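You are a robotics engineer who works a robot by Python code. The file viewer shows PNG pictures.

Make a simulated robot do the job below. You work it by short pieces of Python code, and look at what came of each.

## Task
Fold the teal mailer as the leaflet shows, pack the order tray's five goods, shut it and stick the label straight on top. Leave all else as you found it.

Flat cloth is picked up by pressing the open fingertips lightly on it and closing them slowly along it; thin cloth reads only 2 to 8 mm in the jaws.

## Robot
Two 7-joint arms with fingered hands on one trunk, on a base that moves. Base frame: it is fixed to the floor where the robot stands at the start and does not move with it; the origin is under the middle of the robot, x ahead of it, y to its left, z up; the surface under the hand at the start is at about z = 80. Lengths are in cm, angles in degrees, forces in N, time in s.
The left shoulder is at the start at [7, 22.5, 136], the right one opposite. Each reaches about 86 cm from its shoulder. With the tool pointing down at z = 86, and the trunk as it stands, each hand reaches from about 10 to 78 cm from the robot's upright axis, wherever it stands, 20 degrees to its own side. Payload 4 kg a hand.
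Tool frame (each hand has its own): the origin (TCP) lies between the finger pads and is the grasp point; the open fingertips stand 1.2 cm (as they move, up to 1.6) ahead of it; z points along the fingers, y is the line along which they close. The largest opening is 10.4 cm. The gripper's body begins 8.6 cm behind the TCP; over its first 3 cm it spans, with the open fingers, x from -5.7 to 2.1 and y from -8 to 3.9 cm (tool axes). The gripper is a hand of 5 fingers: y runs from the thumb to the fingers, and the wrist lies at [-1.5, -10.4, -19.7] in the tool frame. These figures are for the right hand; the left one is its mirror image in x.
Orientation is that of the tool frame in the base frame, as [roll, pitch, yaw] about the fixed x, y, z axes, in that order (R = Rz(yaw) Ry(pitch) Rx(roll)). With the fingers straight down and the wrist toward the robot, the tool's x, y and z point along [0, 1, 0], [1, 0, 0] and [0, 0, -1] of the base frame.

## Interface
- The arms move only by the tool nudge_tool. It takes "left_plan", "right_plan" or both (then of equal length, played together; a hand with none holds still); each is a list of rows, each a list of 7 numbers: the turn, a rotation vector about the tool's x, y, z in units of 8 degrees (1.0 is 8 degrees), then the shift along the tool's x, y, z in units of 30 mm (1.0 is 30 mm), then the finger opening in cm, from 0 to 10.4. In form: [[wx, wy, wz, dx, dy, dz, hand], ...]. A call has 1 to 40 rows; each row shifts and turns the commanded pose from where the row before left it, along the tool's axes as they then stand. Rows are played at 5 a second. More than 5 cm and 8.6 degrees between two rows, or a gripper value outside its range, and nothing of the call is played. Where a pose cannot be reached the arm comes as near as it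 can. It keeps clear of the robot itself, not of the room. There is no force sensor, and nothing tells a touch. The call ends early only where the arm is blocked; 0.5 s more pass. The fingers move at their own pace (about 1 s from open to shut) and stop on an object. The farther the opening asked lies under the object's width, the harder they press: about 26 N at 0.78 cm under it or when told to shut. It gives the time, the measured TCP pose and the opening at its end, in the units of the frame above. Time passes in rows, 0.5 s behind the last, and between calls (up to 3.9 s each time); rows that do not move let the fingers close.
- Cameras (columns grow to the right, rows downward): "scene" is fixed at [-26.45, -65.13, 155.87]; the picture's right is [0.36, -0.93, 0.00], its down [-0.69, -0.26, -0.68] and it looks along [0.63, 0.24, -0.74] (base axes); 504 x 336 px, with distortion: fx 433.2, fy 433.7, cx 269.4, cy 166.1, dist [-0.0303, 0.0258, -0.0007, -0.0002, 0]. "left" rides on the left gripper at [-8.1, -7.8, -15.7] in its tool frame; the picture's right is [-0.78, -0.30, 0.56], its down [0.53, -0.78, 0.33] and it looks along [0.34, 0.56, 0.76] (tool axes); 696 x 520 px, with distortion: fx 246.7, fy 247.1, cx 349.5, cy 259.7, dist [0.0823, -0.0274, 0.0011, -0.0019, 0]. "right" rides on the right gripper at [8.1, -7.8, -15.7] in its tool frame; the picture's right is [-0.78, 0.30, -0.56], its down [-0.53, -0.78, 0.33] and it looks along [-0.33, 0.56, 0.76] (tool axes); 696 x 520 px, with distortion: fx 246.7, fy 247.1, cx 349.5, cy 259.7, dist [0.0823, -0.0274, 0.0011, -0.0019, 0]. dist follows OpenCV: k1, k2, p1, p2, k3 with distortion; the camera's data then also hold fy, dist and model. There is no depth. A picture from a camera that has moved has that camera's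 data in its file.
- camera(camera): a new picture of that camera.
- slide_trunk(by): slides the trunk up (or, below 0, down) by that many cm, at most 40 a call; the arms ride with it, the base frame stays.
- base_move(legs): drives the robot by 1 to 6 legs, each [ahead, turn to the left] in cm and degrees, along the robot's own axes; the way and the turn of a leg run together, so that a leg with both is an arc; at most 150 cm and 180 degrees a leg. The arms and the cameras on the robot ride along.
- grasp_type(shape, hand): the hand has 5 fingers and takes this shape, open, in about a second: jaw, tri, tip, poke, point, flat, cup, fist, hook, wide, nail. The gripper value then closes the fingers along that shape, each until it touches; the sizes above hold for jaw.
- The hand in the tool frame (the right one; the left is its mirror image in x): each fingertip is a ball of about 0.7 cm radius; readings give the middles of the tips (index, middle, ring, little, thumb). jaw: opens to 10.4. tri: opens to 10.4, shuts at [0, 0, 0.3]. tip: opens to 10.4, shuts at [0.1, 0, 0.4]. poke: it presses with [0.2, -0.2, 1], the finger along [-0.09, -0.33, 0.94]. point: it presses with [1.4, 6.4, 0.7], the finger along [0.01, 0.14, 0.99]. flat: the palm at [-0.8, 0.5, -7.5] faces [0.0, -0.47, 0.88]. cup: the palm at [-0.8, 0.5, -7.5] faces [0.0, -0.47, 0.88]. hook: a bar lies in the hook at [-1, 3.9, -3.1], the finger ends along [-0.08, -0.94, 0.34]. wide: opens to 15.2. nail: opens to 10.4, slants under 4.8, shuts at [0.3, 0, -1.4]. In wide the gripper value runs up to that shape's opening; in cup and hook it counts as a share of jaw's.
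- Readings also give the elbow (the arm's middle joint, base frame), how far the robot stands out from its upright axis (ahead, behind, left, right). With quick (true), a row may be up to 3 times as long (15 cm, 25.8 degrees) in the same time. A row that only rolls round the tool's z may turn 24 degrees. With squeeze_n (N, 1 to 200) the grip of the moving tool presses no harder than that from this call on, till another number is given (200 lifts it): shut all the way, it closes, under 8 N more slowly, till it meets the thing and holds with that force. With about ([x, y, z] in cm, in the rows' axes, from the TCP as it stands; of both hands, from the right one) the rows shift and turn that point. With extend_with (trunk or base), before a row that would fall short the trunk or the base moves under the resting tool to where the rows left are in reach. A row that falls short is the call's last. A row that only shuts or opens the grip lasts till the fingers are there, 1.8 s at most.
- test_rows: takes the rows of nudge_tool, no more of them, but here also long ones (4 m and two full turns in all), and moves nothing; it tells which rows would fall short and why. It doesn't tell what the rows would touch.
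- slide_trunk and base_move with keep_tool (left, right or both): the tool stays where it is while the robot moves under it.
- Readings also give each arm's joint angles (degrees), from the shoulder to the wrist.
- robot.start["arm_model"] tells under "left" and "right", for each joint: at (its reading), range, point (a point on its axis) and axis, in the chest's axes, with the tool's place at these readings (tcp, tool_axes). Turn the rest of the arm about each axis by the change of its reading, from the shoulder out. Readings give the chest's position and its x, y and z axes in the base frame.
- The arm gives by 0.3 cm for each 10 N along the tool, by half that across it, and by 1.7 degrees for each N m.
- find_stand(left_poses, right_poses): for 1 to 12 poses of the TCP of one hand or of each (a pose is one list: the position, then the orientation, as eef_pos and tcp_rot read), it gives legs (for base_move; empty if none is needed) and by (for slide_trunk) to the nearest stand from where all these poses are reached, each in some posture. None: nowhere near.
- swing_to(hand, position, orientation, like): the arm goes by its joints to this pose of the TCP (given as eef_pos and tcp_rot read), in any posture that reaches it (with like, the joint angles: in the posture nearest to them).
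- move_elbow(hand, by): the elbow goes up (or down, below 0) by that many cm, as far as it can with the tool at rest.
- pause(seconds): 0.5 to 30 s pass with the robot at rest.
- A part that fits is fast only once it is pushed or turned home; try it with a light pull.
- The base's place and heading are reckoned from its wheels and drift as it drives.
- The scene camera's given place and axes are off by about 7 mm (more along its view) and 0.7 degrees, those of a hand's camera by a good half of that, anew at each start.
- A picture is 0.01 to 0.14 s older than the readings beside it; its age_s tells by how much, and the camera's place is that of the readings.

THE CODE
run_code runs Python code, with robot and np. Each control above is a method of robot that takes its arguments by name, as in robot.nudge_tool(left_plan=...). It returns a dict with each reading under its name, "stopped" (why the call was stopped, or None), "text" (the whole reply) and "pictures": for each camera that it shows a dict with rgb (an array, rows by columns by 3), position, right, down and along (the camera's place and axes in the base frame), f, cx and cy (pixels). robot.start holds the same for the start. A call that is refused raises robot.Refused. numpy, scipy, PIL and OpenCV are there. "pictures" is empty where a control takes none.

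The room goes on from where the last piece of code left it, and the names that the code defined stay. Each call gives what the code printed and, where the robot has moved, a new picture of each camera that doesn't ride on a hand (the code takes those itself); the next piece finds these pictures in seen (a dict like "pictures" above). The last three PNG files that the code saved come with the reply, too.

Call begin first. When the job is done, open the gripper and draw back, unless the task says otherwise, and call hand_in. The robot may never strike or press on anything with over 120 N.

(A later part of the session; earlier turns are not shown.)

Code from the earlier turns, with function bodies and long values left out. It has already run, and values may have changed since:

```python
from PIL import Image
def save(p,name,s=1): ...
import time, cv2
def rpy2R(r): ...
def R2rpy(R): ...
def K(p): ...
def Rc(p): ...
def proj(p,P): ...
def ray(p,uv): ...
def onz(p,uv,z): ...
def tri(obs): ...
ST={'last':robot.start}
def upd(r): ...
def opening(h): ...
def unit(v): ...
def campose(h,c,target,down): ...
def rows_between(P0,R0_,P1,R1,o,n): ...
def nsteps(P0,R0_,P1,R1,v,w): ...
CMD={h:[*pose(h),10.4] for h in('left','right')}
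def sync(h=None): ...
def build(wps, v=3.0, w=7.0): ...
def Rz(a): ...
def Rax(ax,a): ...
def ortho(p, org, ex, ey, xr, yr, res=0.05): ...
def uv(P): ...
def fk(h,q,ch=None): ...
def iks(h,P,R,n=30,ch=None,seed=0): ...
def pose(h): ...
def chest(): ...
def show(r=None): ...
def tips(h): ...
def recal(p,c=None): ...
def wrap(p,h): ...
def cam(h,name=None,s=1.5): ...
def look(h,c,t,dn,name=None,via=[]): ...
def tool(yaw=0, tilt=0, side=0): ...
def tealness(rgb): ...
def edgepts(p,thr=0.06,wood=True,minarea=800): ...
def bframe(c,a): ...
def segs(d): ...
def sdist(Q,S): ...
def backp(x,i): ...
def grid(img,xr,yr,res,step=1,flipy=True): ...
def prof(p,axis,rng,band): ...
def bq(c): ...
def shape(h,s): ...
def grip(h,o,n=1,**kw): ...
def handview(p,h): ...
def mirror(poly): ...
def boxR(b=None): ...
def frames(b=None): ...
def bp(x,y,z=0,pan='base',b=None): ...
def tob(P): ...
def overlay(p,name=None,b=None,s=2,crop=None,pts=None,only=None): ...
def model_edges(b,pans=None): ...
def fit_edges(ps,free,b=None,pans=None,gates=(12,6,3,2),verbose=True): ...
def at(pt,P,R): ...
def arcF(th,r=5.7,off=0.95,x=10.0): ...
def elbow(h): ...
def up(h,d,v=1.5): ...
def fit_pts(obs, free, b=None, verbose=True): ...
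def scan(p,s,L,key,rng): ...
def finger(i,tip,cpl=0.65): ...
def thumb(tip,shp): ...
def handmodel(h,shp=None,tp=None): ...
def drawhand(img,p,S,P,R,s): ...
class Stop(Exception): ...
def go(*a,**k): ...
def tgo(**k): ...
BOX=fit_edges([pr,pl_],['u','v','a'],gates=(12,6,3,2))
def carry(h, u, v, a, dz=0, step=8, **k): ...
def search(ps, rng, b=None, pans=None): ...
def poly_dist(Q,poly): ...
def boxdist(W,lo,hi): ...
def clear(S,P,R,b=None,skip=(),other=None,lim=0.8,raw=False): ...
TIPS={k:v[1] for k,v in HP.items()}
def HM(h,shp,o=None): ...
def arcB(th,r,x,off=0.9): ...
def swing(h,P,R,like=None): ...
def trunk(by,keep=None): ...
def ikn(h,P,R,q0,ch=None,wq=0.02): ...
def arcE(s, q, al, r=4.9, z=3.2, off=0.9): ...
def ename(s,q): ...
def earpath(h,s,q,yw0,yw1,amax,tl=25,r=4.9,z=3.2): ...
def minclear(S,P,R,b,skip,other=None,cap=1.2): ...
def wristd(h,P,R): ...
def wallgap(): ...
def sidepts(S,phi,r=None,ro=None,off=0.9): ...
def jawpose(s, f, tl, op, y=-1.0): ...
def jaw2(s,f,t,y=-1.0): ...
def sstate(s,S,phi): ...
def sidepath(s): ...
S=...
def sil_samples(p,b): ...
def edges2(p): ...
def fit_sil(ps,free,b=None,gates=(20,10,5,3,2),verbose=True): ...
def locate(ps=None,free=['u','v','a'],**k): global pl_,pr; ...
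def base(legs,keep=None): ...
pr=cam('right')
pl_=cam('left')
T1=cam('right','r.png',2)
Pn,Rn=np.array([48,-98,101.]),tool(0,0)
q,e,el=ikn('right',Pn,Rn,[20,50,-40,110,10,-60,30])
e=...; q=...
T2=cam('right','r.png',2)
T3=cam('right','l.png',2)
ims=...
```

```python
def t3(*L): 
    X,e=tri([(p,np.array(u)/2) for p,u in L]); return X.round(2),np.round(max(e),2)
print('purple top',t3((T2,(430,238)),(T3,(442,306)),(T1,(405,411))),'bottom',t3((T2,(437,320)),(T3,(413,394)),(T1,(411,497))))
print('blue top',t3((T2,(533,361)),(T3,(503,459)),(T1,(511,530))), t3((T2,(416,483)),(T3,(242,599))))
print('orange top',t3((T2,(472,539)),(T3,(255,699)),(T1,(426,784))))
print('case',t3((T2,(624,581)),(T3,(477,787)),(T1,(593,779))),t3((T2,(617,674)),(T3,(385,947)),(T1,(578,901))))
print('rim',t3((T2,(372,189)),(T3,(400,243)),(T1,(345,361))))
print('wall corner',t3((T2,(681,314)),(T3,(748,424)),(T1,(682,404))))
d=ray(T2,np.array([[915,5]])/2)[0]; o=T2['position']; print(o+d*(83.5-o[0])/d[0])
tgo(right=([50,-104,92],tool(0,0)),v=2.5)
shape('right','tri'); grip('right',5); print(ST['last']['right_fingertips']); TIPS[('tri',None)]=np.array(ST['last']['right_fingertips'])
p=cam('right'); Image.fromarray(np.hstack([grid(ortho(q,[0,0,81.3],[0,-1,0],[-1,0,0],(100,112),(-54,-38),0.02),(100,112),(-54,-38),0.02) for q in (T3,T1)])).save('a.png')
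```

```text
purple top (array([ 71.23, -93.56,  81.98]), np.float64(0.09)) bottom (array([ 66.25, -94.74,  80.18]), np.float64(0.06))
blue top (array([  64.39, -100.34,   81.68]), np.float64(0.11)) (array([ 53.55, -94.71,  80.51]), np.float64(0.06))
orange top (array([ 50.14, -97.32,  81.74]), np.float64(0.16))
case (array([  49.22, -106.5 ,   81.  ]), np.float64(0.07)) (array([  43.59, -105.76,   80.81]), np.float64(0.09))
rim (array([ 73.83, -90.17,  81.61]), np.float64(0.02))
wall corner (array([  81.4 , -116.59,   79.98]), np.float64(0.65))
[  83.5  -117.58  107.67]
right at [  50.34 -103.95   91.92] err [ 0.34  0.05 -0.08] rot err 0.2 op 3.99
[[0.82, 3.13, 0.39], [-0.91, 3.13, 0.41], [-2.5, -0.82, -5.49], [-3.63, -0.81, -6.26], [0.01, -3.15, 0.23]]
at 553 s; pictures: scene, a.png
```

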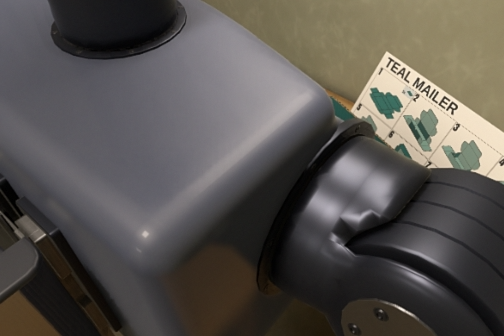

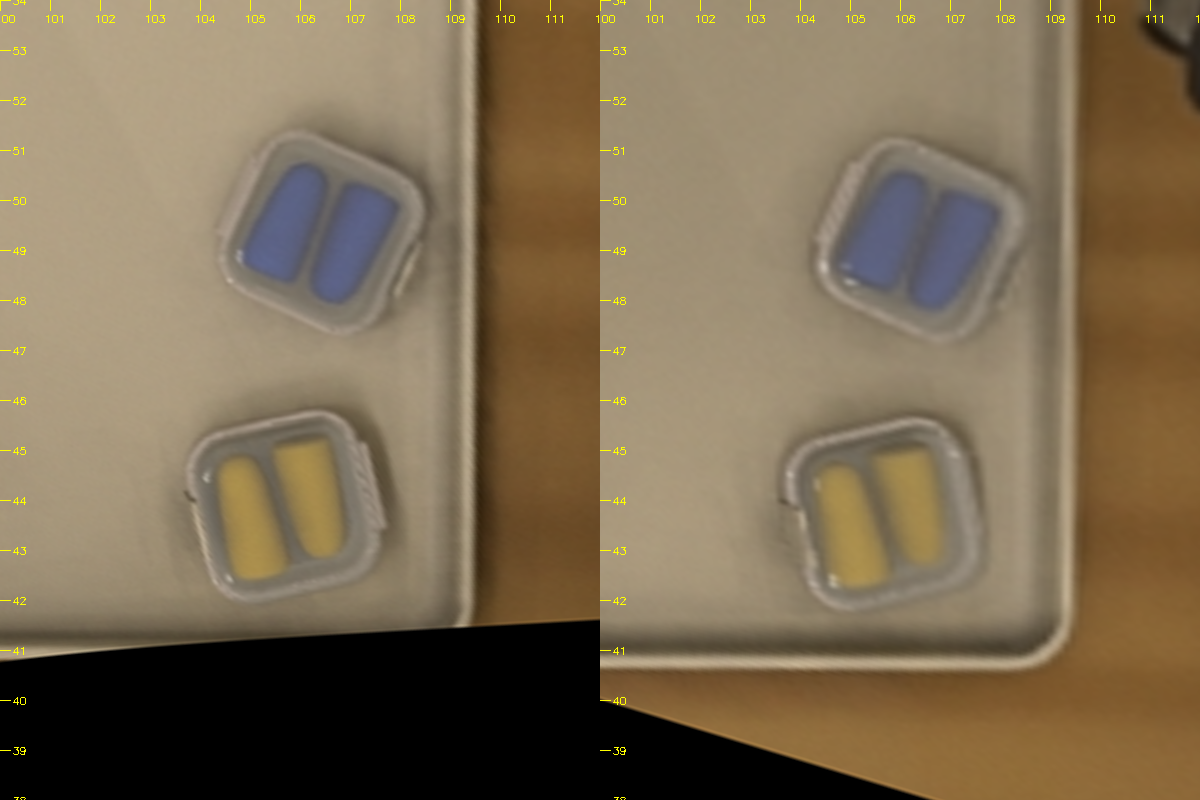

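```python
A=BOX['a']
def hover(h,P,R,op,dz=3):
    tgo(**{h:(np.array(P,float)+[0,0,dz],R,op)},v=2.5); upd(robot.pause(seconds=0.5)); sync(h)
    go(**{h:(np.array(P,float)+[0,0,dz],R,op)},v=0.5)
Rg=tool(-25); Pg=np.array([49.35,-106.45,81.68])+Rg[:,0]*0.45
hover('right',Pg,Rg,4.3,2.2); print(ST['last']['right_fingertips'])
p=cam('right'); tp=tips('right')[[0,1,4]]; tp[:,2]=81.3
im=np.array(Image.fromarray(p['rgb']).resize((696*3,520*3),Image.LANCZOS))
for q in proj(p,tp): cv2.circle(im,(int(q[0]*3),int(q[1]*3)),28,(255,255,0),1)
Image.fromarray(im[600:1400,600:1500]).save('r.png')
```

```text
right at [  49.81 -106.11   83.8 ] err [ 0.27 -0.07 -0.08] rot err 0.5 op 4.35
right at [  49.5  -105.92   84.  ] err [-0.04  0.12  0.12] rot err 0.4 op 4.35
[[0.93, 2.93, 0.4], [-0.89, 2.82, 0.39], [-2.48, -0.65, -5.54], [-3.63, -0.81, -6.26], [0.03, -2.88, 0.35]]
at 556 s; pictures: scene, r.png
```

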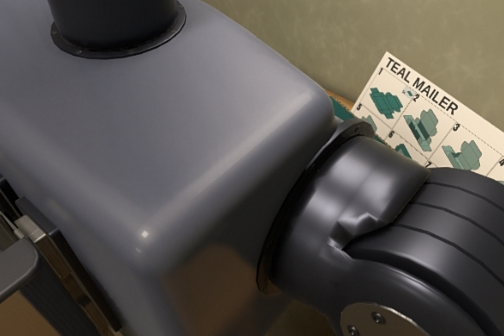

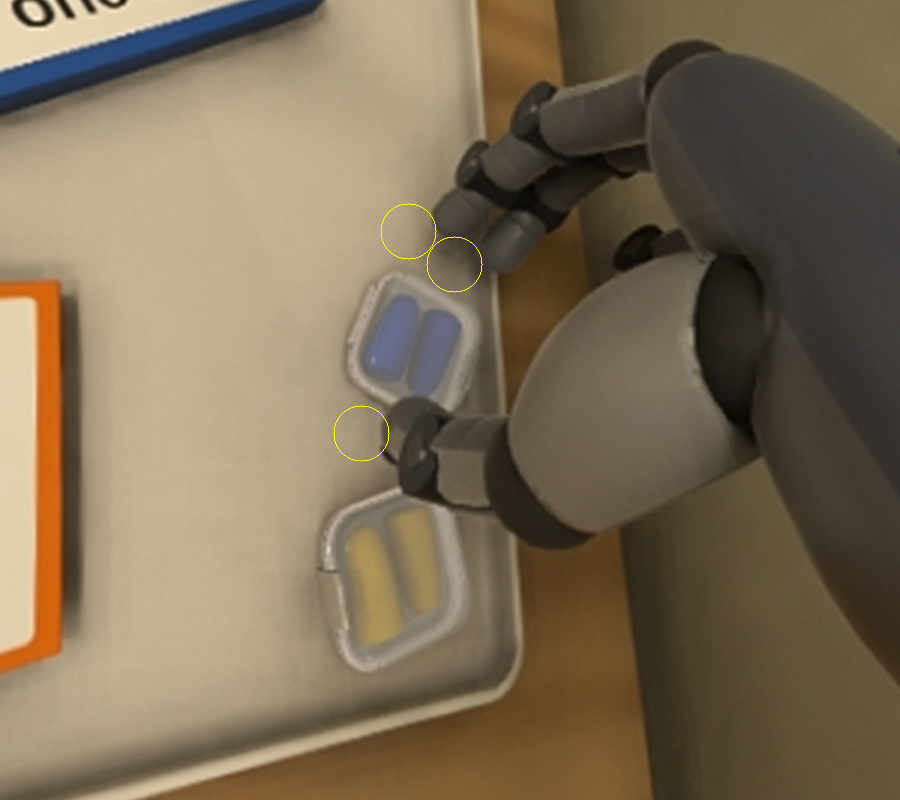

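```python
Pg=Pg-Rg[:,0]*0.3; Pg[2]=81.5
go(right=[(Pg+[0,0,2],Rg),(Pg,Rg)],v=0.6); grip('right',0,squeeze_n=10); grip('right',0,2); print(opening('right'),ST['last']['right_fingertips'])
go(right=(Pg+[0,0,5],Rg),v=0.8); print(opening('right'))
p=cam('right'); overlay(p,'r.png',s=2.5,crop=(200,180,520,480));
```

```text
right at [  49.4  -106.21   81.5 ] err [-0.01  0.11 -0.  ] rot err 0.4 op 4.35
3.12 [[0.84, 2.13, 0.36], [-0.82, 2.09, 0.47], [-2.55, -0.76, -6.06], [-3.61, -0.87, -6.69], [0.03, -2.45, 0.26]]
right at [  49.39 -106.25   86.46] err [-0.03  0.07 -0.04] rot err 0.2 op 3.11
3.11
at 561 s; pictures: scene, r.png
```

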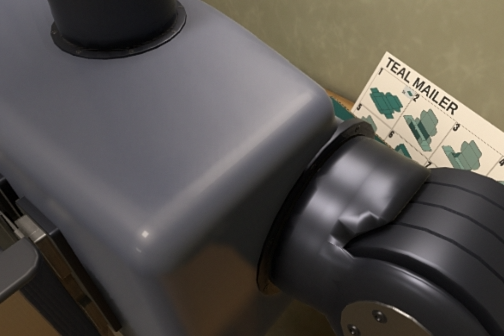

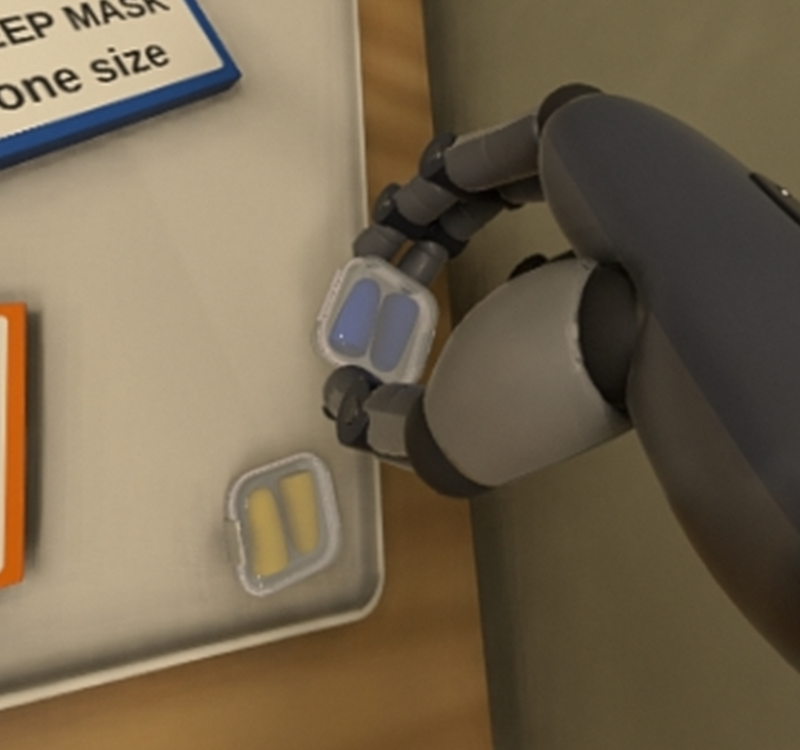

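```python
def to_box(x,y,yaw=0,tilt=0,z=10.5):
    P=CMD['right'][0]; R=CMD['right'][1]
    pl=[(np.array([P[0],P[1],90.]),R),([42,-97,91],tool(-5,0)),([36,-80,91],tool(0,3)),([33,-62,91],tool(0,5)),(bp(x,y-2.5,z+0.5),tool(BOX['a']+yaw,tilt)),(bp(x,y,z),tool(BOX['a']+yaw,tilt))]
    S=handmodel('right')
    for w in pl: 
        c=clear(S,np.array(w[0],float),w[1],lim=1.5)
        if c: print(np.round(w[0]),c)
    tgo(right=pl,v=2.2,w=5)
to_box(-7,1.8); A=locate(free=['u','v','a','B']); show()
S=HM('right','tri'); 
for x,y,tl in((-7,1.8,0),(-7,2.2,6),(-3.8,-2,-6),(-3.8,-1.6,-4)): print(x,y,tl,clear(S,bp(x,y,1.5),tool(A,tl),lim=0.8))
overlay(pr,'r.png',s=1.5); overlay(pl_,'l.png',s=1.5);
```

```text
[ 45. -38.  91.] L:mid0.8
Traceback (most recent call last):
  File "code92", line 10, in <module>
    to_box(-7,1.8); A=locate(free=['u','v','a','B']); show()
    ~~~~~~^^^^^^^^
  File "code92", line 9, in to_box
    tgo(right=pl,v=2.2,w=5)
    ~~~^^^^^^^^^^^^^^^^^^^^
  File "code38", line 15, in tgo
    if not ok: raise Stop(s.getvalue())
               ^^^^^^^^^^^^^^^^^^^^^^^^
Stop: TEST right hand would fall short: row 29 (row 29: the arm would meet the robot's body; short by 2.9 cm and 2.0 degrees; another posture of the arm reaches the last pose; with extend_with the robot looks for a place from which the rows are in reach)
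at 561 s; pictures: scene
```

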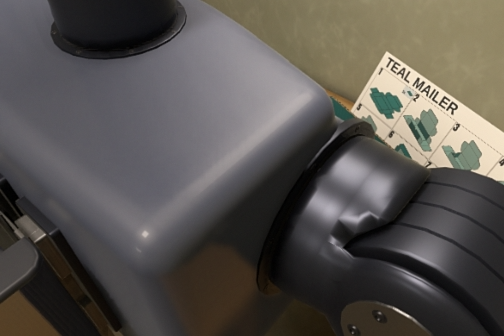

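```python
def path_box(x,y,yaw=0,tilt=0,z=10.5,my=25,mu=34.5):
    P=CMD['right'][0]; R=CMD['right'][1]
    return [(np.array([P[0],P[1],90.]),R),([42,-97,91],tool(-5,0)),([37,-80,91],tool(my*.6,3)),([mu,-62,91],tool(my,3)),(bp(x,y-3,z+0.5),tool(BOX['a']+yaw,tilt)),(bp(x,y,z),tool(BOX['a']+yaw,tilt))]
for yaw,my in((0,25),(15,25),(30,25),(30,40)):
    print(yaw,my); go(right=path_box(-6.5,1.0,yaw,my=my),test=True)
show()
```

```text
0 25
TEST every row is in reach
15 25
TEST every row is in reach
30 25
TEST every row is in reach
30 40
TEST every row is in reach
t 561.0 stopped: None chest [  4.55 -47.94 133.77]
  left [ 42.1  -16.17  97.99] [167.6  -0.2  45.2] op 6.64 jaw q [-40.  69.  14. 121.  92. -32. -41.] el [  5.19   5.79 123.63]
  right [  49.39 -106.25   86.46] [179.9   0.2  65.1] op 3.11 tri q [ -7.  37.  21.  82.  34. -53.   5.] el [ 10.64 -90.9  107.88]
at 561 s; pictures: scene
```

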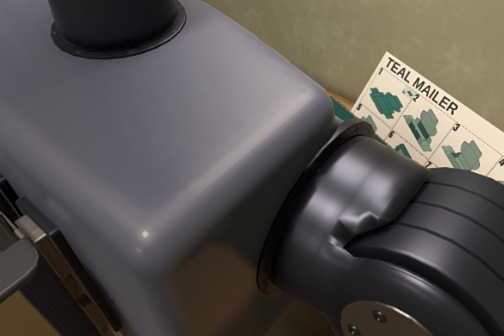

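```python
def to_box(x,y,yaw=0,tilt=0,z=10.5):
    pl=path_box(x,y,yaw,tilt,z); S=handmodel('right')
    for w in pl: 
        c=clear(S,np.array(w[0],float),w[1],lim=1.2)
        if c: print(np.round(w[0]),c)
    tgo(right=pl,v=2.2,w=5)
to_box(-6.5,1.0); A=locate(free=['u','v','a','B']); show()
S=HM('right','tri'); 
for x,y,tl in((-7,1.4,0),(-7,2.0,6),(-3.8,-2,-6),(-3.8,-1.6,-4)): print(x,y,tl,clear(S,bp(x,y,1.5),tool(A,tl),lim=0.8))
overlay(pr,'r.png',s=1.5); overlay(pl_,'l.png',s=1.5);
```

```text
right at [ 44.37 -37.92  90.03] err [-0.01  0.25 -0.59] rot err 0.4 op 3.11
{'u': 41.31, 'v': -44.38, 'a': -17.47, 'B': 86.99} n 1276 of 2025 med 0.35
t 572.0 stopped: None chest [  4.51 -47.84 133.77]
  left [ 41.98 -16.13  98.04] [167.6  -0.2  45.2] op 6.64 jaw q [-40.  69.  14. 121.  92. -32. -41.] el [  5.19   5.79 123.63]
  right [ 44.37 -37.92  90.03] [179.9   0.4  72.7] op 3.11 tri q [  36.   -2.  -83.   93.   -1. -105.   97.] el [ 31.54 -67.11 107.37]
-7 1.4 0 base:mtip0.2 B:mid-0.1 L:mid0.6 table:mtip0.5
-7 2.0 6 base:ttip0.1 B:mid-0.3 L:mid0.4 table:ttip0.3
-3.8 -2 -6 base:mtip-0.1 F:palm0.5 table:mtip0.1
-3.8 -1.6 -4 base:mtip0.0 F:palm0.7 table:mtip0.2
at 572 s; pictures: scene, r.png, l.png
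```

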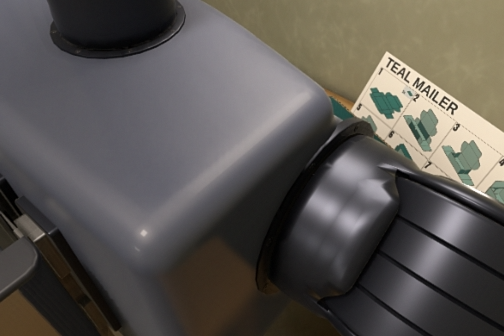

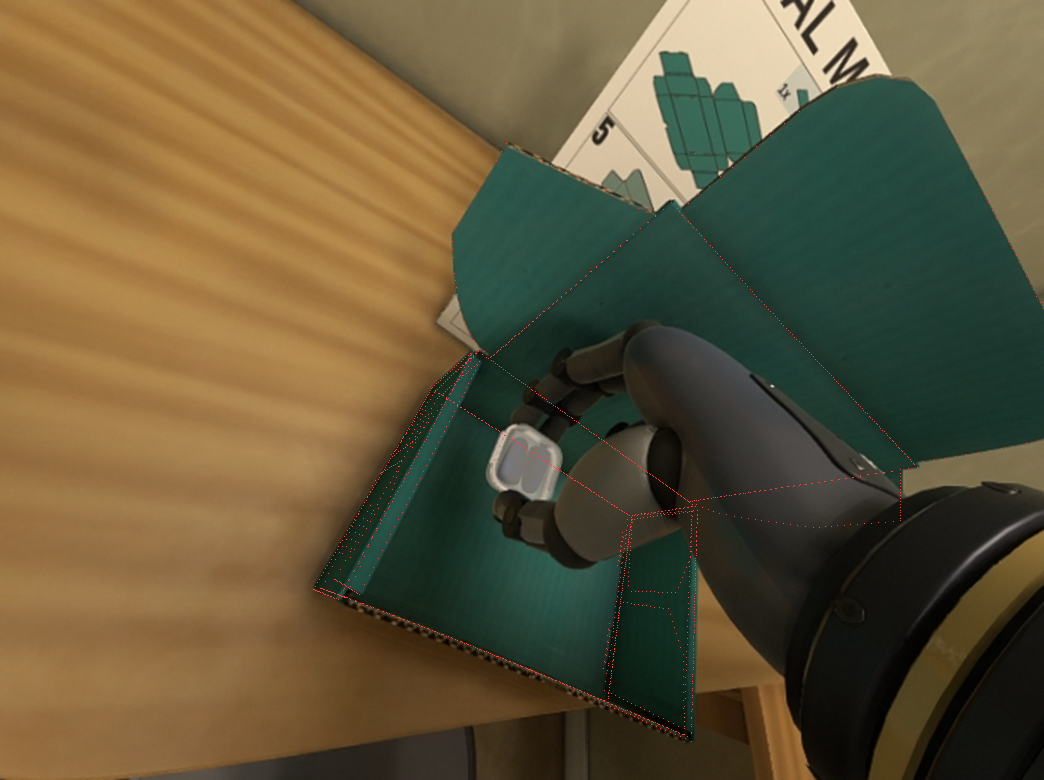

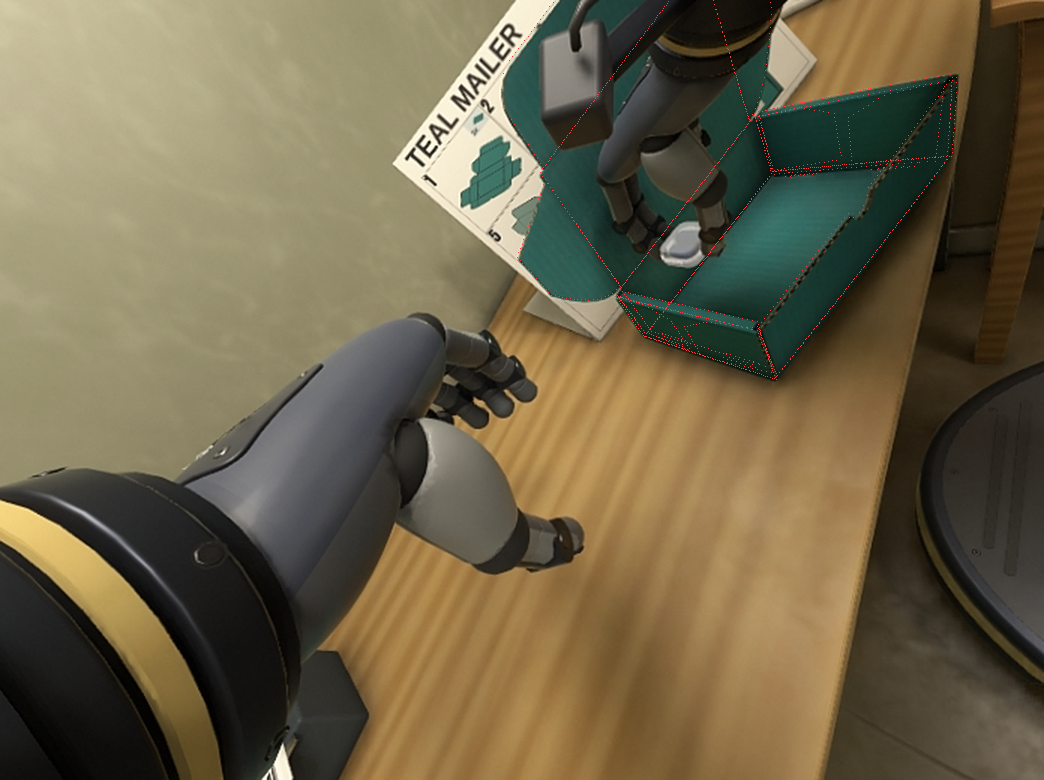

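```python
def put(x,y,z,yaw=0,tilt=0,op=4.3,zup=10.5):
    R=tool(BOX['a']+yaw,tilt)
    tgo(right=(bp(x,y,z+3),R),v=1.5); upd(robot.pause(seconds=0.5)); sync('right')
    go(right=[(bp(x,y,z+1.2),R),(bp(x,y,z),R)],v=0.6); grip('right',op,2); print('op',opening('right'))
    go(right=(bp(x,y,zup),R),v=1.2)
def to_tray(P,R,op):
    x,y,z=tob(CMD['right'][0])
    tgo(right=[(bp(x,y-3,11),None),([34.5,-62,91],tool(25,3)),([37,-80,91],tool(15,3)),([42,-97,91],tool(-5,0),op),(np.array([P[0],P[1],89.]),R)],v=3,w=7)
put(-7,1.2,1.42)
overlay(cam('right'),'a.png',s=1.5,only=[])
to_tray([43,-106],tool(0),4.3)
p=cam('right'); Image.fromarray(grid(ortho(p,[0,0,81.3],[0,-1,0],[-1,0,0],(92,112),(-54,-38),0.025),(92,112),(-54,-38),0.025)).save('b.png')
```

```text
right at [ 44.6  -37.92  83.99] err [ 0.05  0.14 -0.55] rot err 0.5 op 3.11
right at [ 44.46 -38.12  81.58] err [-0.09 -0.06  0.04] rot err 0.4 op 3.11
op 4.18
right at [ 44.55 -38.07  90.68] err [-0.01 -0.01  0.06] rot err 0.4 op 4.27
right at [  42.79 -106.18   89.24] err [-0.21 -0.18  0.24] rot err 0.5 op 4.27
at 588 s; pictures: scene, a.png, b.png
```

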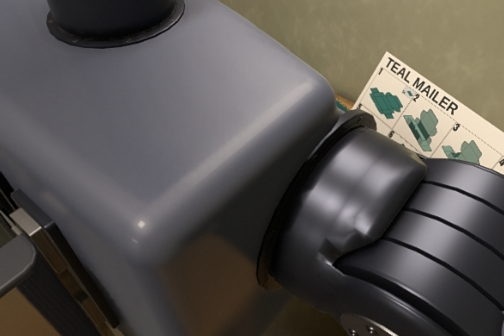

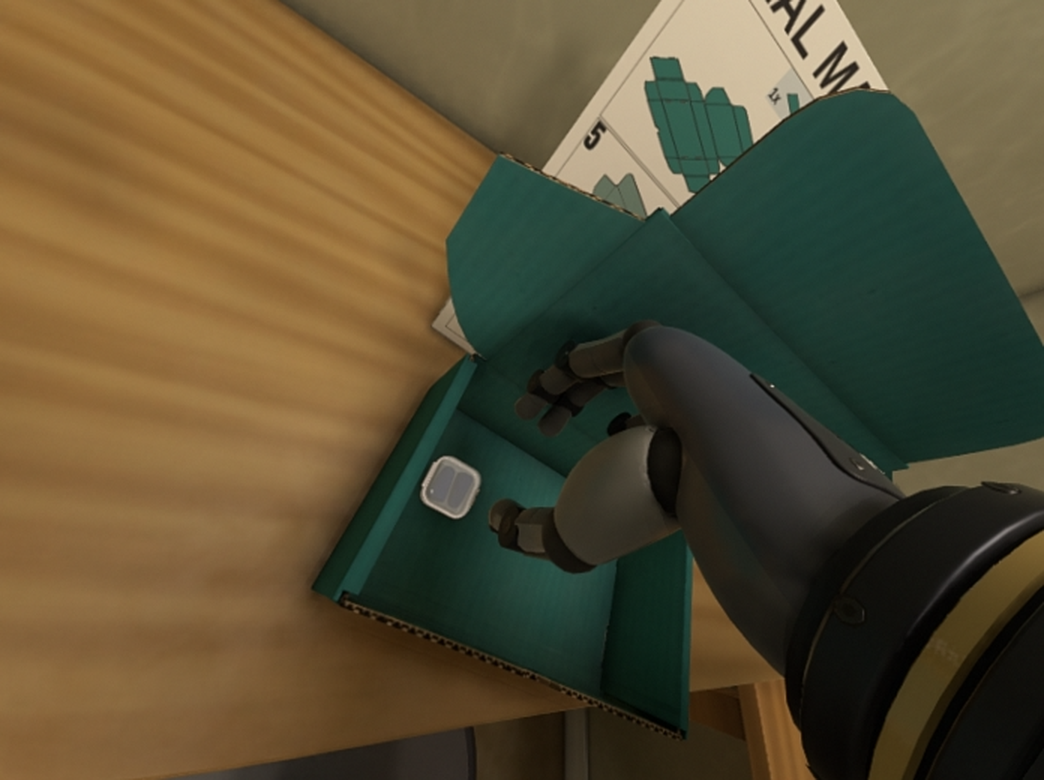

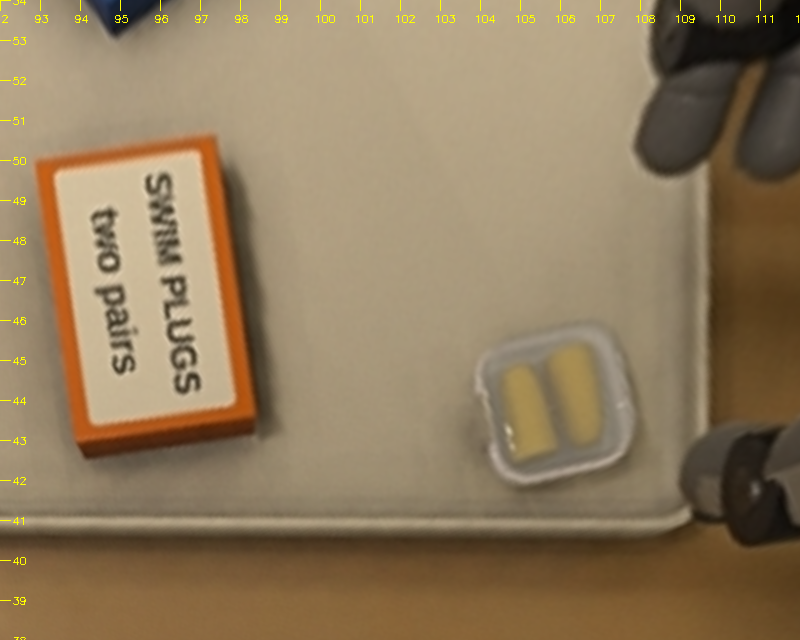

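```python
Rg=tool(12); grip('right',7.5); TT=np.array(ST['last']['right_fingertips'][4]); print(TT)
w=at(TT,[42.05,-108.35,81.6],Rg)
hover('right',w[0],Rg,7.5,2.2); print(tips('right')[4])
go(right=w,v=0.5); print(tips('right')[4])
go(right=at(TT,[44.0,-106.6,81.5],Rg),v=0.35); go(right=at(TT,[43.5,-107.0,81.6],Rg),v=0.5); go(right=at(TT,[42,-108,88],Rg),v=1.2)
p=cam('right'); Image.fromarray(grid(ortho(p,[0,0,81.5],[0,-1,0],[-1,0,0],(92,112),(-54,-38),0.025),(92,112),(-54,-38),0.025)).save('b.png')
```

```text
[ 0.05 -4.56  0.32]
right at [  46.17 -107.35   83.96] err [-0.35  0.1  -0.16] rot err 0.4 op 7.52
right at [  46.57 -107.64   84.18] err [ 0.05 -0.19  0.06] rot err 0.5 op 7.52
[  42.1  -108.53   83.87]
right at [  46.5  -107.65   82.41] err [-0.02 -0.2   0.49] rot err 0.6 op 7.52
[  42.05 -108.58   82.19]
right at [  48.54 -105.8    81.94] err [ 0.07 -0.1   0.12] rot err 0.4 op 7.32
right at [  47.97 -106.42   82.18] err [ 0.   -0.32  0.26] rot err 0.5 op 7.32
right at [  46.51 -107.31   88.58] err [ 0.04 -0.21  0.26] rot err 0.5 op 7.32
at 597 s; pictures: scene, b.png
```

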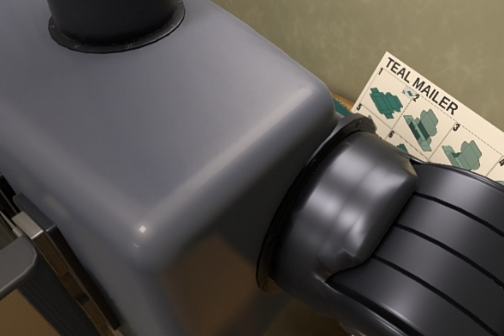

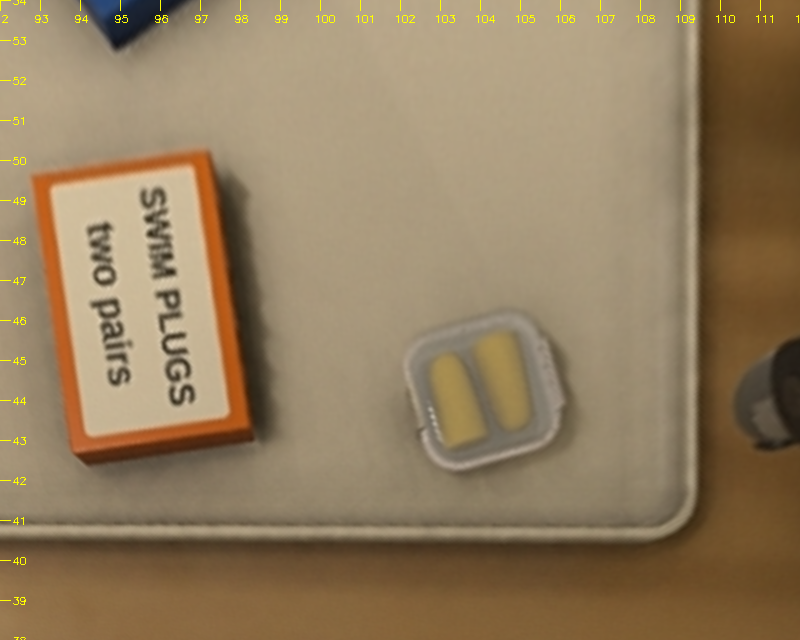

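```python
Rg=tool(17); grip('right',5.5); TT=np.array(ST['last']['right_fingertips'][4]); print(TT)
w=at(TT,[41.95,-104.9,81.5],Rg)
hover('right',w[0],Rg,5.5,1.8); print(tips('right')[4])
go(right=w,v=0.5); print(tips('right')[4])
Pg=np.array([44.3,-104.1,81.5])+Rg[:,1]*1.0
go(right=(Pg,Rg,4.3),v=0.4); grip('right',0,squeeze_n=10); grip('right',0,2); print(opening('right'),ST['last']['right_fingertips'])
go(right=(Pg+[0,0,5],Rg),v=0.8); print(opening('right'))
p=cam('right'); overlay(p,'r.png',s=2.5,crop=(200,180,520,480));
```

```text
[ 0.08 -3.51  0.31]
right at [  45.26 -104.24   83.56] err [-0.07 -0.29 -0.05] rot err 0.5 op 5.39
right at [  45.31 -103.84   83.67] err [-0.02  0.11  0.06] rot err 0.4 op 5.39
[  41.92 -104.78   83.38]
right at [  45.35 -103.95   81.99] err [0.02 0.   0.18] rot err 0.4 op 5.39
[  41.96 -104.89   81.7 ]
right at [  45.42 -103.76   81.68] err [0.16 0.04 0.18] rot err 0.4 op 4.47
2.98 [[0.86, 2.12, 0.46], [-0.89, 2.17, 0.35], [-2.52, -0.62, -6.41], [-3.6, -0.71, -6.86], [0.02, -2.45, 0.34]]
right at [  45.31 -103.81   86.74] err [ 0.05 -0.01  0.24] rot err 0.3 op 2.93
2.93
at 605 s; pictures: scene, r.png
```

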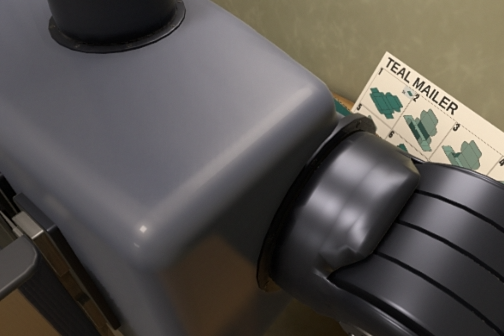

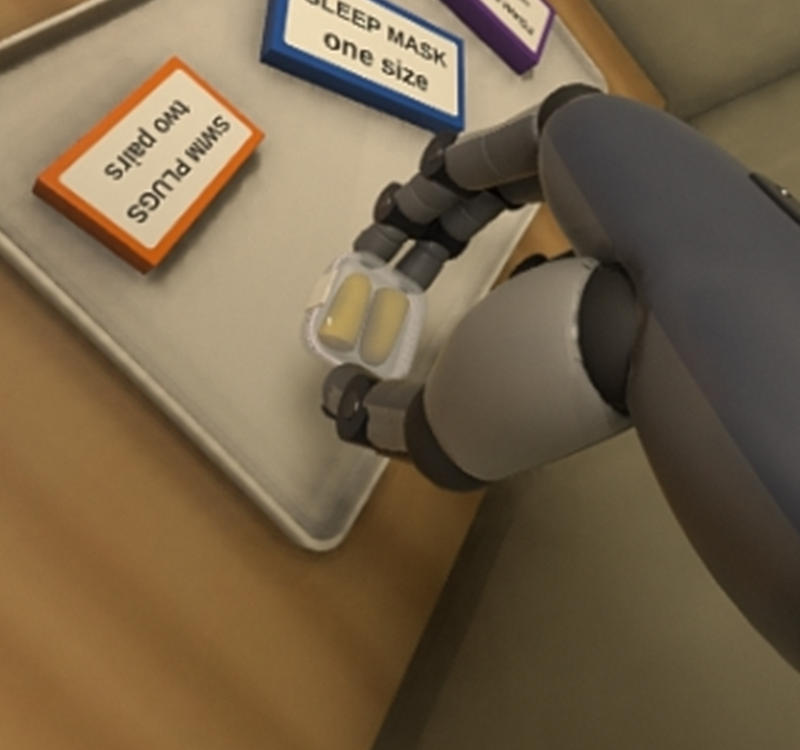

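```python
to_box(-3.4,-1.5); put(-3.4,-1.6,1.58,tilt=-2)
p=cam('right'); Image.fromarray(grid(ortho(p,bp(0,0,1.3),boxR()[:,0],-boxR()[:,1],(-13,13),(-9,9),0.04),(-13,13),(-9,9),0.04)).save('a.png')
to_tray([55,-101],tool(15),7)
shape('right','jaw'); grip('right',7,squeeze_n=200)
p=cam('right'); Image.fromarray(grid(ortho(p,[0,0,81.7],[0,-1,0],[-1,0,0],(88,110),(-76,-48),0.035),(88,110),(-76,-48),0.035)).save('b.png'); show()
```

```text
right at [ 40.81 -40.59  90.95] err [-0.08  0.1   0.33] rot err 0.4 op 2.84
right at [ 40.7  -40.61  84.85] err [-0.1   0.05  0.15] rot err 0.4 op 2.84
right at [ 40.87 -40.56  81.74] err [0.07 0.1  0.04] rot err 0.5 op 2.89
op 4.22
right at [ 40.79 -40.48  90.7 ] err [-0.01  0.18  0.08] rot err 0.5 op 4.22
right at [  54.7  -100.96   88.92] err [-0.3   0.04 -0.08] rot err 0.5 op 7.1
t 630.8 stopped: None chest [  4.51 -47.81 134.19]
  left [ 42.01 -16.22  97.92] [167.6  -0.2  45.2] op 6.64 jaw q [-40.  69.  13. 120.  92. -31. -41.] el [  4.89   5.6  124.35]
  right [  54.69 -101.     88.91] [-179.6    0.   104.6] op 7.23 jaw q [ 27.  72. -55.  71. 107. -27. -37.] el [  18.81 -101.12  124.32]
at 631 s; pictures: scene, a.png, b.png
```

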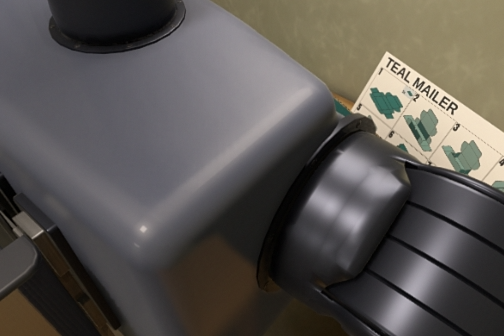

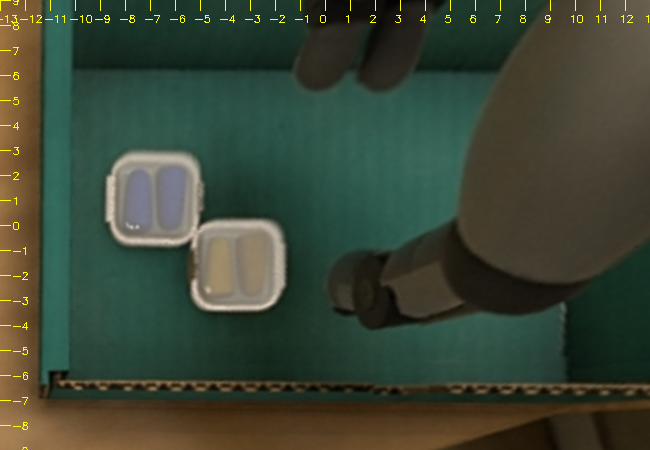

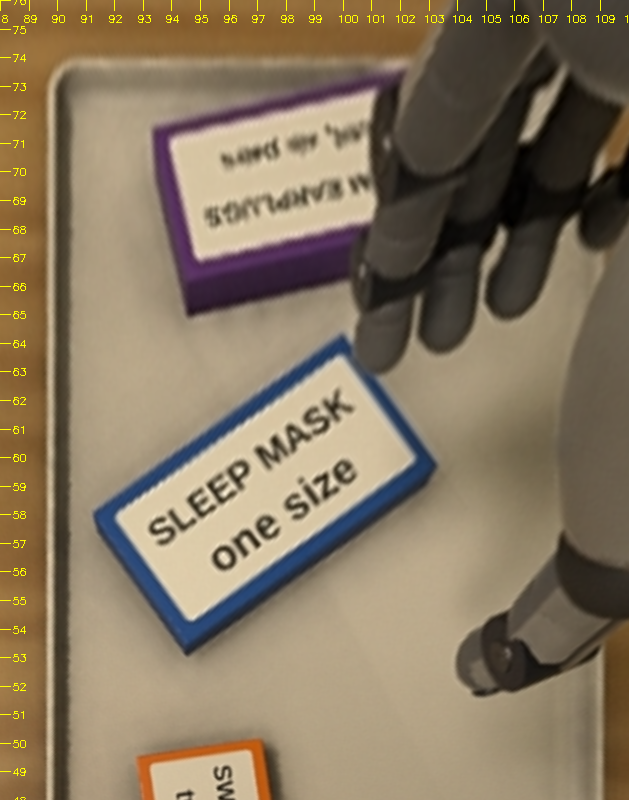

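```python
def pick(c,yaw,op,z=81.55,sq=12,dx=0.3,dy=0):
    R=tool(yaw); P=np.array([c[0],c[1],z])+R[:,0]*dx+R[:,1]*dy
    hover('right',P,R,op,2.5)
    go(right=(P,R),v=0.6); grip('right',0,squeeze_n=sq); grip('right',0,2); print('op',opening('right'),ST['last']['right_fingertips']); zz=pose('right')[0][2]
    go(right=(P+[0,0,5],R),v=0.8); print('op',opening('right')); return zz
zz=pick([58.9,-97.35],35.8,7.0)
p=cam('right'); overlay(p,'r.png',s=2,crop=(100,120,560,500));
P,R=pose('right'); Image.fromarray(grid(ortho(p,P+[0,0,81.7-zz],-R[:,0],-R[:,1],(-8,8),(-6,6),0.025),(-8,8),(-6,6),0.025)).save('a.png')
```

```text
right at [ 58.56 -97.1   83.99] err [-0.16  0.01 -0.06] rot err 0.4 op 7.23
right at [ 58.69 -97.03  84.1 ] err [-0.03  0.08  0.05] rot err 0.2 op 7.23
right at [ 58.6  -96.97  81.72] err [-0.13  0.14  0.17] rot err 0.2 op 7.23
op 5.17 [[0.57, 3.0, 0.36], [-1.04, 3.09, 0.37], [-2.71, 3.03, -0.04], [-4.36, 4.28, -1.22], [0.1, -3.69, 0.37]]
right at [ 58.67 -97.22  86.59] err [-0.06 -0.11  0.04] rot err 0.2 op 5.17
op 5.17
at 638 s; pictures: scene, r.png, a.png
```

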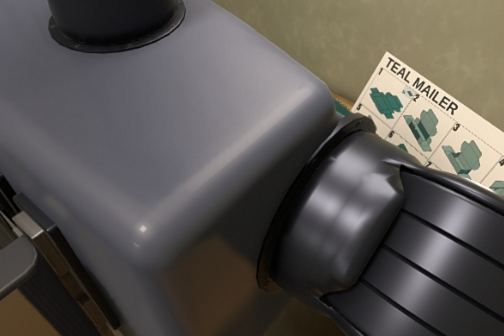

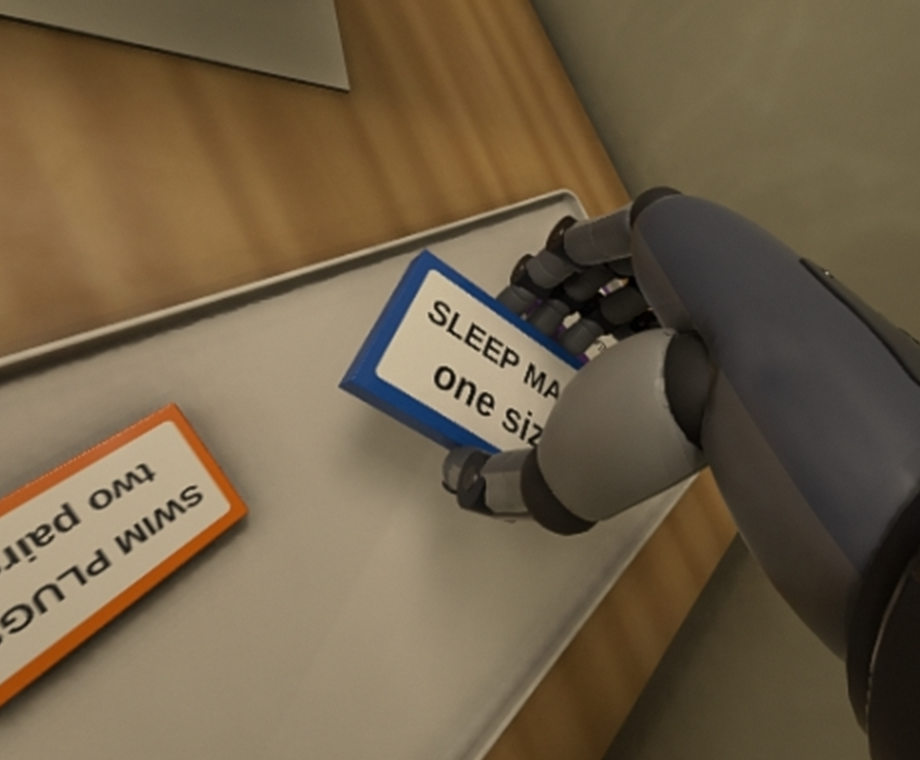

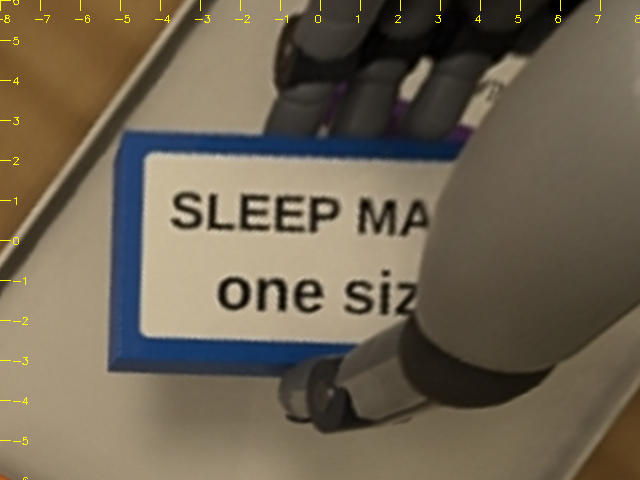

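```python
to_box(3.5,0.3); A=locate(free=['u','v','a','B'])
print(clear(HM('right','jaw',6.4),bp(3.55,0.4,1.5),tool(A)))
put(3.55,0.4,zz-80.15,op=6.4)
def boxtop(z,name):
    p=cam('right'); Image.fromarray(grid(ortho(p,bp(0,0,z),boxR()[:,0],-boxR()[:,1],(-13,13),(-9,9),0.04),(-13,13),(-9,9),0.04)).save(name)
go(right=(bp(7,-1,11),None),v=2); boxtop(1.5,'a.png')
to_tray([58,-101],tool(12),7)
p=cam('right'); Image.fromarray(grid(ortho(p,[0,0,81.95],[0,-1,0],[-1,0,0],(88,110),(-78,-58),0.035),(88,110),(-78,-58),0.035)).save('b.png'); show()
go(right=([69.8,-98.6,81.6],tool(12.8)),test=True)
```

```text
right at [ 40.35 -47.82  90.68] err [-0.19 -0.02  0.06] rot err 0.2 op 5.08
{'u': 41.73, 'v': -44.38, 'a': -17.98, 'B': 88.16} n 1129 of 1516 med 0.34
base:mtip0.2 B:mid0.5 table:mtip0.5
right at [ 41.01 -48.04  84.61] err [ 0.   -0.15 -0.06] rot err 0.1 op 5.08
right at [ 40.86 -47.69  81.84] err [-0.16  0.19  0.17] rot err 0.5 op 5.05
op 6.56
right at [ 40.59 -47.73  90.88] err [-0.42  0.15  0.26] rot err 0.6 op 6.55
right at [ 38.51 -50.72  91.28] err [-0.11  0.02  0.16] rot err 0.6 op 6.55
right at [  57.78 -101.07   89.28] err [-0.22 -0.07  0.28] rot err 0.4 op 7.07
t 660.3 stopped: None chest [  4.45 -47.89 134.16]
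  left [ 42.   -16.25  97.89] [167.6  -0.2  45.2] op 6.64 jaw q [-40.  69.  13. 120.  92. -31. -41.] el [  5.2    5.64 124.15]
  right [  57.78 -101.07   89.28] [179.8  -0.  101.7] op 7.07 jaw q [ 32.  68. -55.  67. 101. -29. -32.] el [  20.42 -100.37  123.22]
TEST right hand would fall short: row 5 (row 5: the arm is stretched; short by 2.4 cm and 0.0 degrees; the last pose is in reach with the trunk moved by -5.0 cm; with extend_with the robot looks for a place from which the rows are in reach)
at 660 s; pictures: scene, a.png, b.png
```

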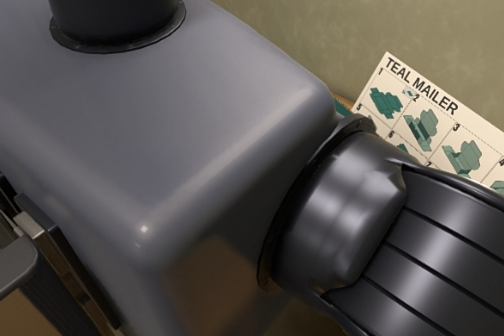

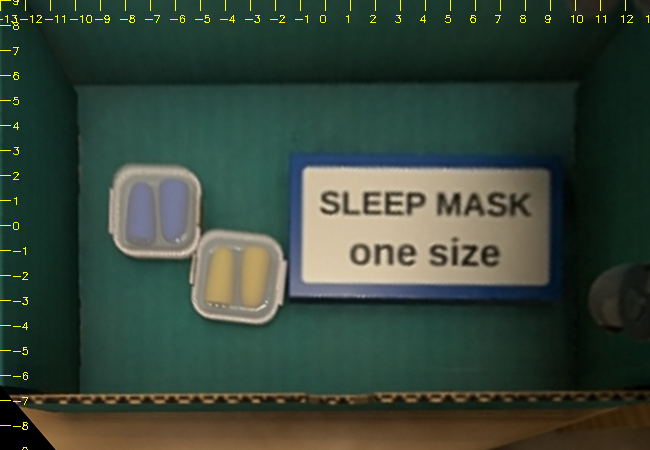

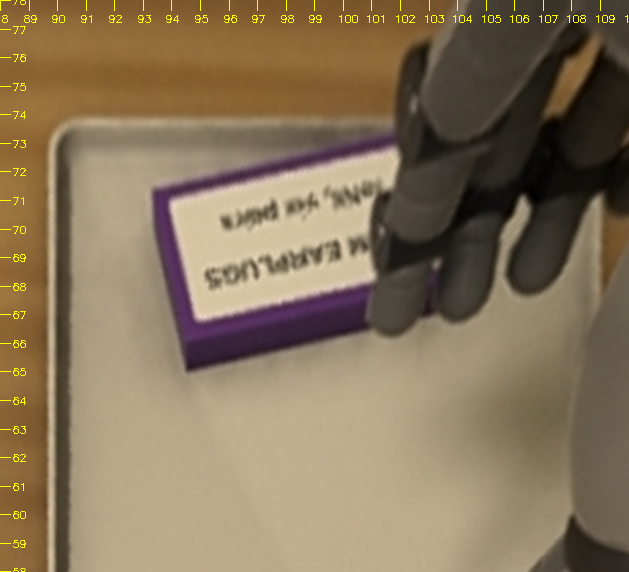

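```python
go(right=(CMD['right'][0]+[0,0,8],None),left=(CMD['left'][0]+[0,0,4],None),v=2); trunk(-8)
shape('right','tri'); grip('right',6.1)
zz=pick([69.75,-98.85],12.8,6.1,z=81.75,sq=14,dx=1.8,dy=-0.2); show()
p=cam('right'); overlay(p,'r.png',s=2,crop=(100,120,560,500));
P,R=pose('right'); Image.fromarray(grid(ortho(p,P+[0,0,81.95-zz],-R[:,0],-R[:,1],(-8,8),(-6,6),0.025),(-8,8),(-6,6),0.025)).save('a.png')
```

```text
left at [ 42.15 -15.97 101.93] err [0.13 0.16 0.02] rot err 0.0 op 6.64
right at [  57.62 -100.92   97.44] err [-0.38  0.08  0.44] rot err 0.5 op 7.07
right at [ 69.19 -96.96  84.15] err [ 0.03  0.17 -0.1 ] rot err 0.2 op 6.15
right at [ 69.18 -97.17  84.4 ] err [ 0.02 -0.03  0.15] rot err 0.6 op 6.15
right at [ 69.02 -97.16  81.7 ] err [-0.13 -0.02 -0.05] rot err 0.5 op 6.15
op 4.78 [[0.88, 3.1, 0.35], [-0.93, 3.07, 0.38], [-2.42, -0.72, -6.24], [-3.61, -0.67, -6.82], [-0.08, -3.26, 0.33]]
right at [ 69.13 -97.22  86.84] err [-0.03 -0.08  0.09] rot err 0.6 op 4.74
op 4.74
t 674.7 stopped: None chest [  4.48 -47.91 126.1 ]
  left [ 42.1  -16.07  94.02] [167.6  -0.2  45.2] op 6.64 jaw q [-45.  69.  24. 124.  92. -36. -37.] el [  3.99   5.88 116.83]
  right [ 69.13 -97.22  86.84] [180.    0.6 102.6] op 4.74 tri q [ 52.  53. -57.  50.  88. -43. -28.] el [ 29.88 -95.3  113.81]
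at 675 s; pictures: scene, r.png, a.png
```

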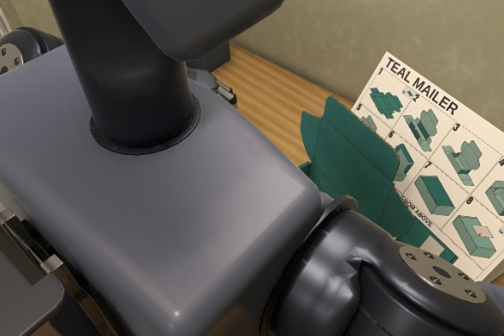

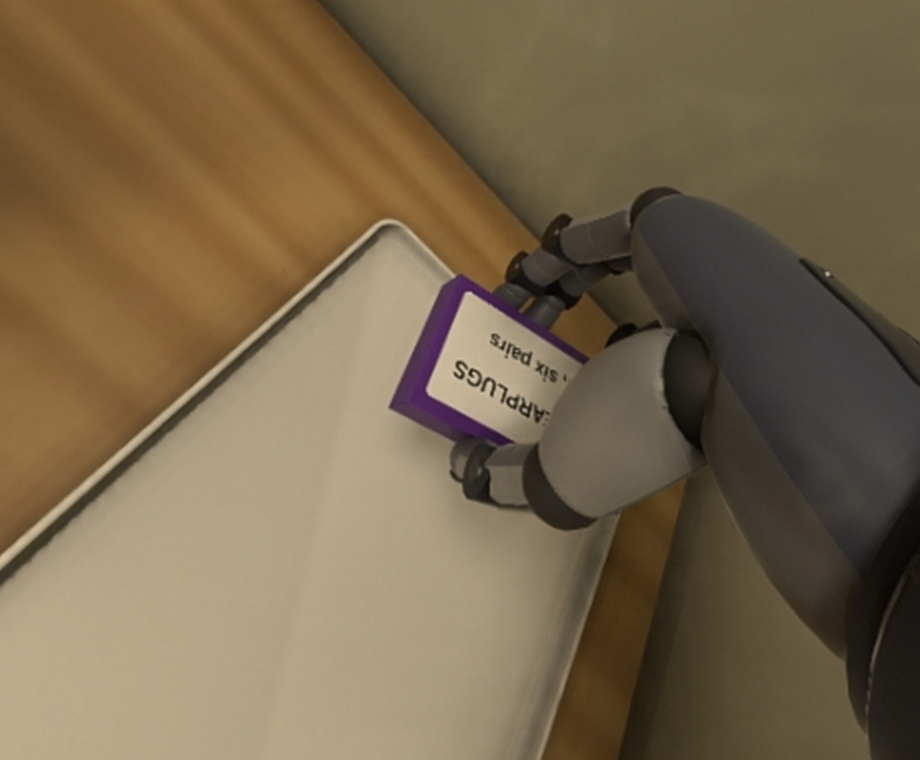

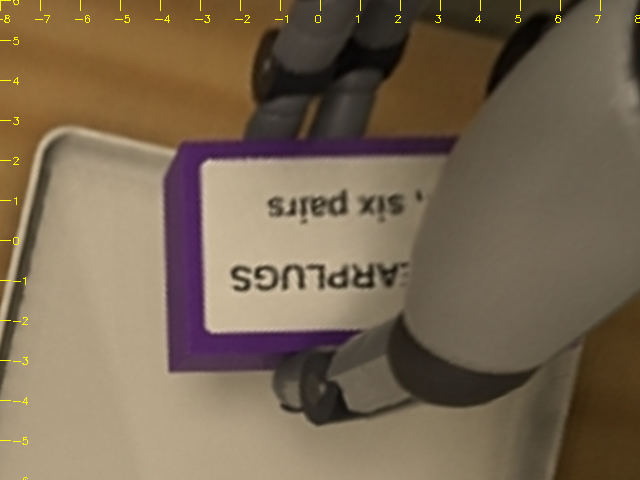

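```python
go(right=([55,-100,88],tool(5)),v=2); trunk(8)
go(right=([50,-99,91],None),v=2)
to_box(2.3,0.3)
put(2.3,0.4,3.05,op=6.2,zup=11)
go(right=(bp(7,-1,11),None),v=2); boxtop(3.3,'a.png')
to_tray([46.5,-98],tool(8),8)
p=cam('right'); Image.fromarray(grid(ortho(p,[0,0,81.75],[0,-1,0],[-1,0,0],(88,104),(-54,-38),0.025),(88,104),(-54,-38),0.025)).save('b.png'); show()
```

```text
right at [  54.95 -100.12   88.08] err [-0.05 -0.12  0.08] rot err 0.3 op 4.74
right at [ 50.15 -98.79  91.1 ] err [0.15 0.21 0.1 ] rot err 0.2 op 4.74
right at [ 41.18 -46.65  90.68] err [-0.12  0.02  0.06] rot err 0.0 op 4.72
right at [ 41.31 -46.85  86.15] err [-0.08 -0.15 -0.02] rot err 0.0 op 4.72
right at [ 41.57 -46.64  83.09] err [ 0.17  0.06 -0.08] rot err 0.0 op 4.72
op 6.3
right at [ 41.36 -46.52  91.13] err [-0.03  0.18  0.01] rot err 0.1 op 6.28
right at [ 38.63 -50.65  91.06] err [ 0.02  0.08 -0.06] rot err 0.2 op 6.28
right at [ 46.66 -97.83  89.09] err [0.16 0.17 0.09] rot err 0.1 op 8.13
t 700.5 stopped: None chest [  4.56 -47.97 134.22]
  left [ 42.22 -16.16 102.03] [167.6  -0.2  45.2] op 6.64 jaw q [-45.  69.  24. 124.  92. -36. -37.] el [  4.42   5.58 125.21]
  right [ 46.66 -97.83  89.09] [180.    0.1  97.9] op 8.13 tri q [ 18.  86. -63.  94.  67. -10.  16.] el [  14.32 -103.08  130.56]
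at 700 s; pictures: scene, a.png, b.png
```

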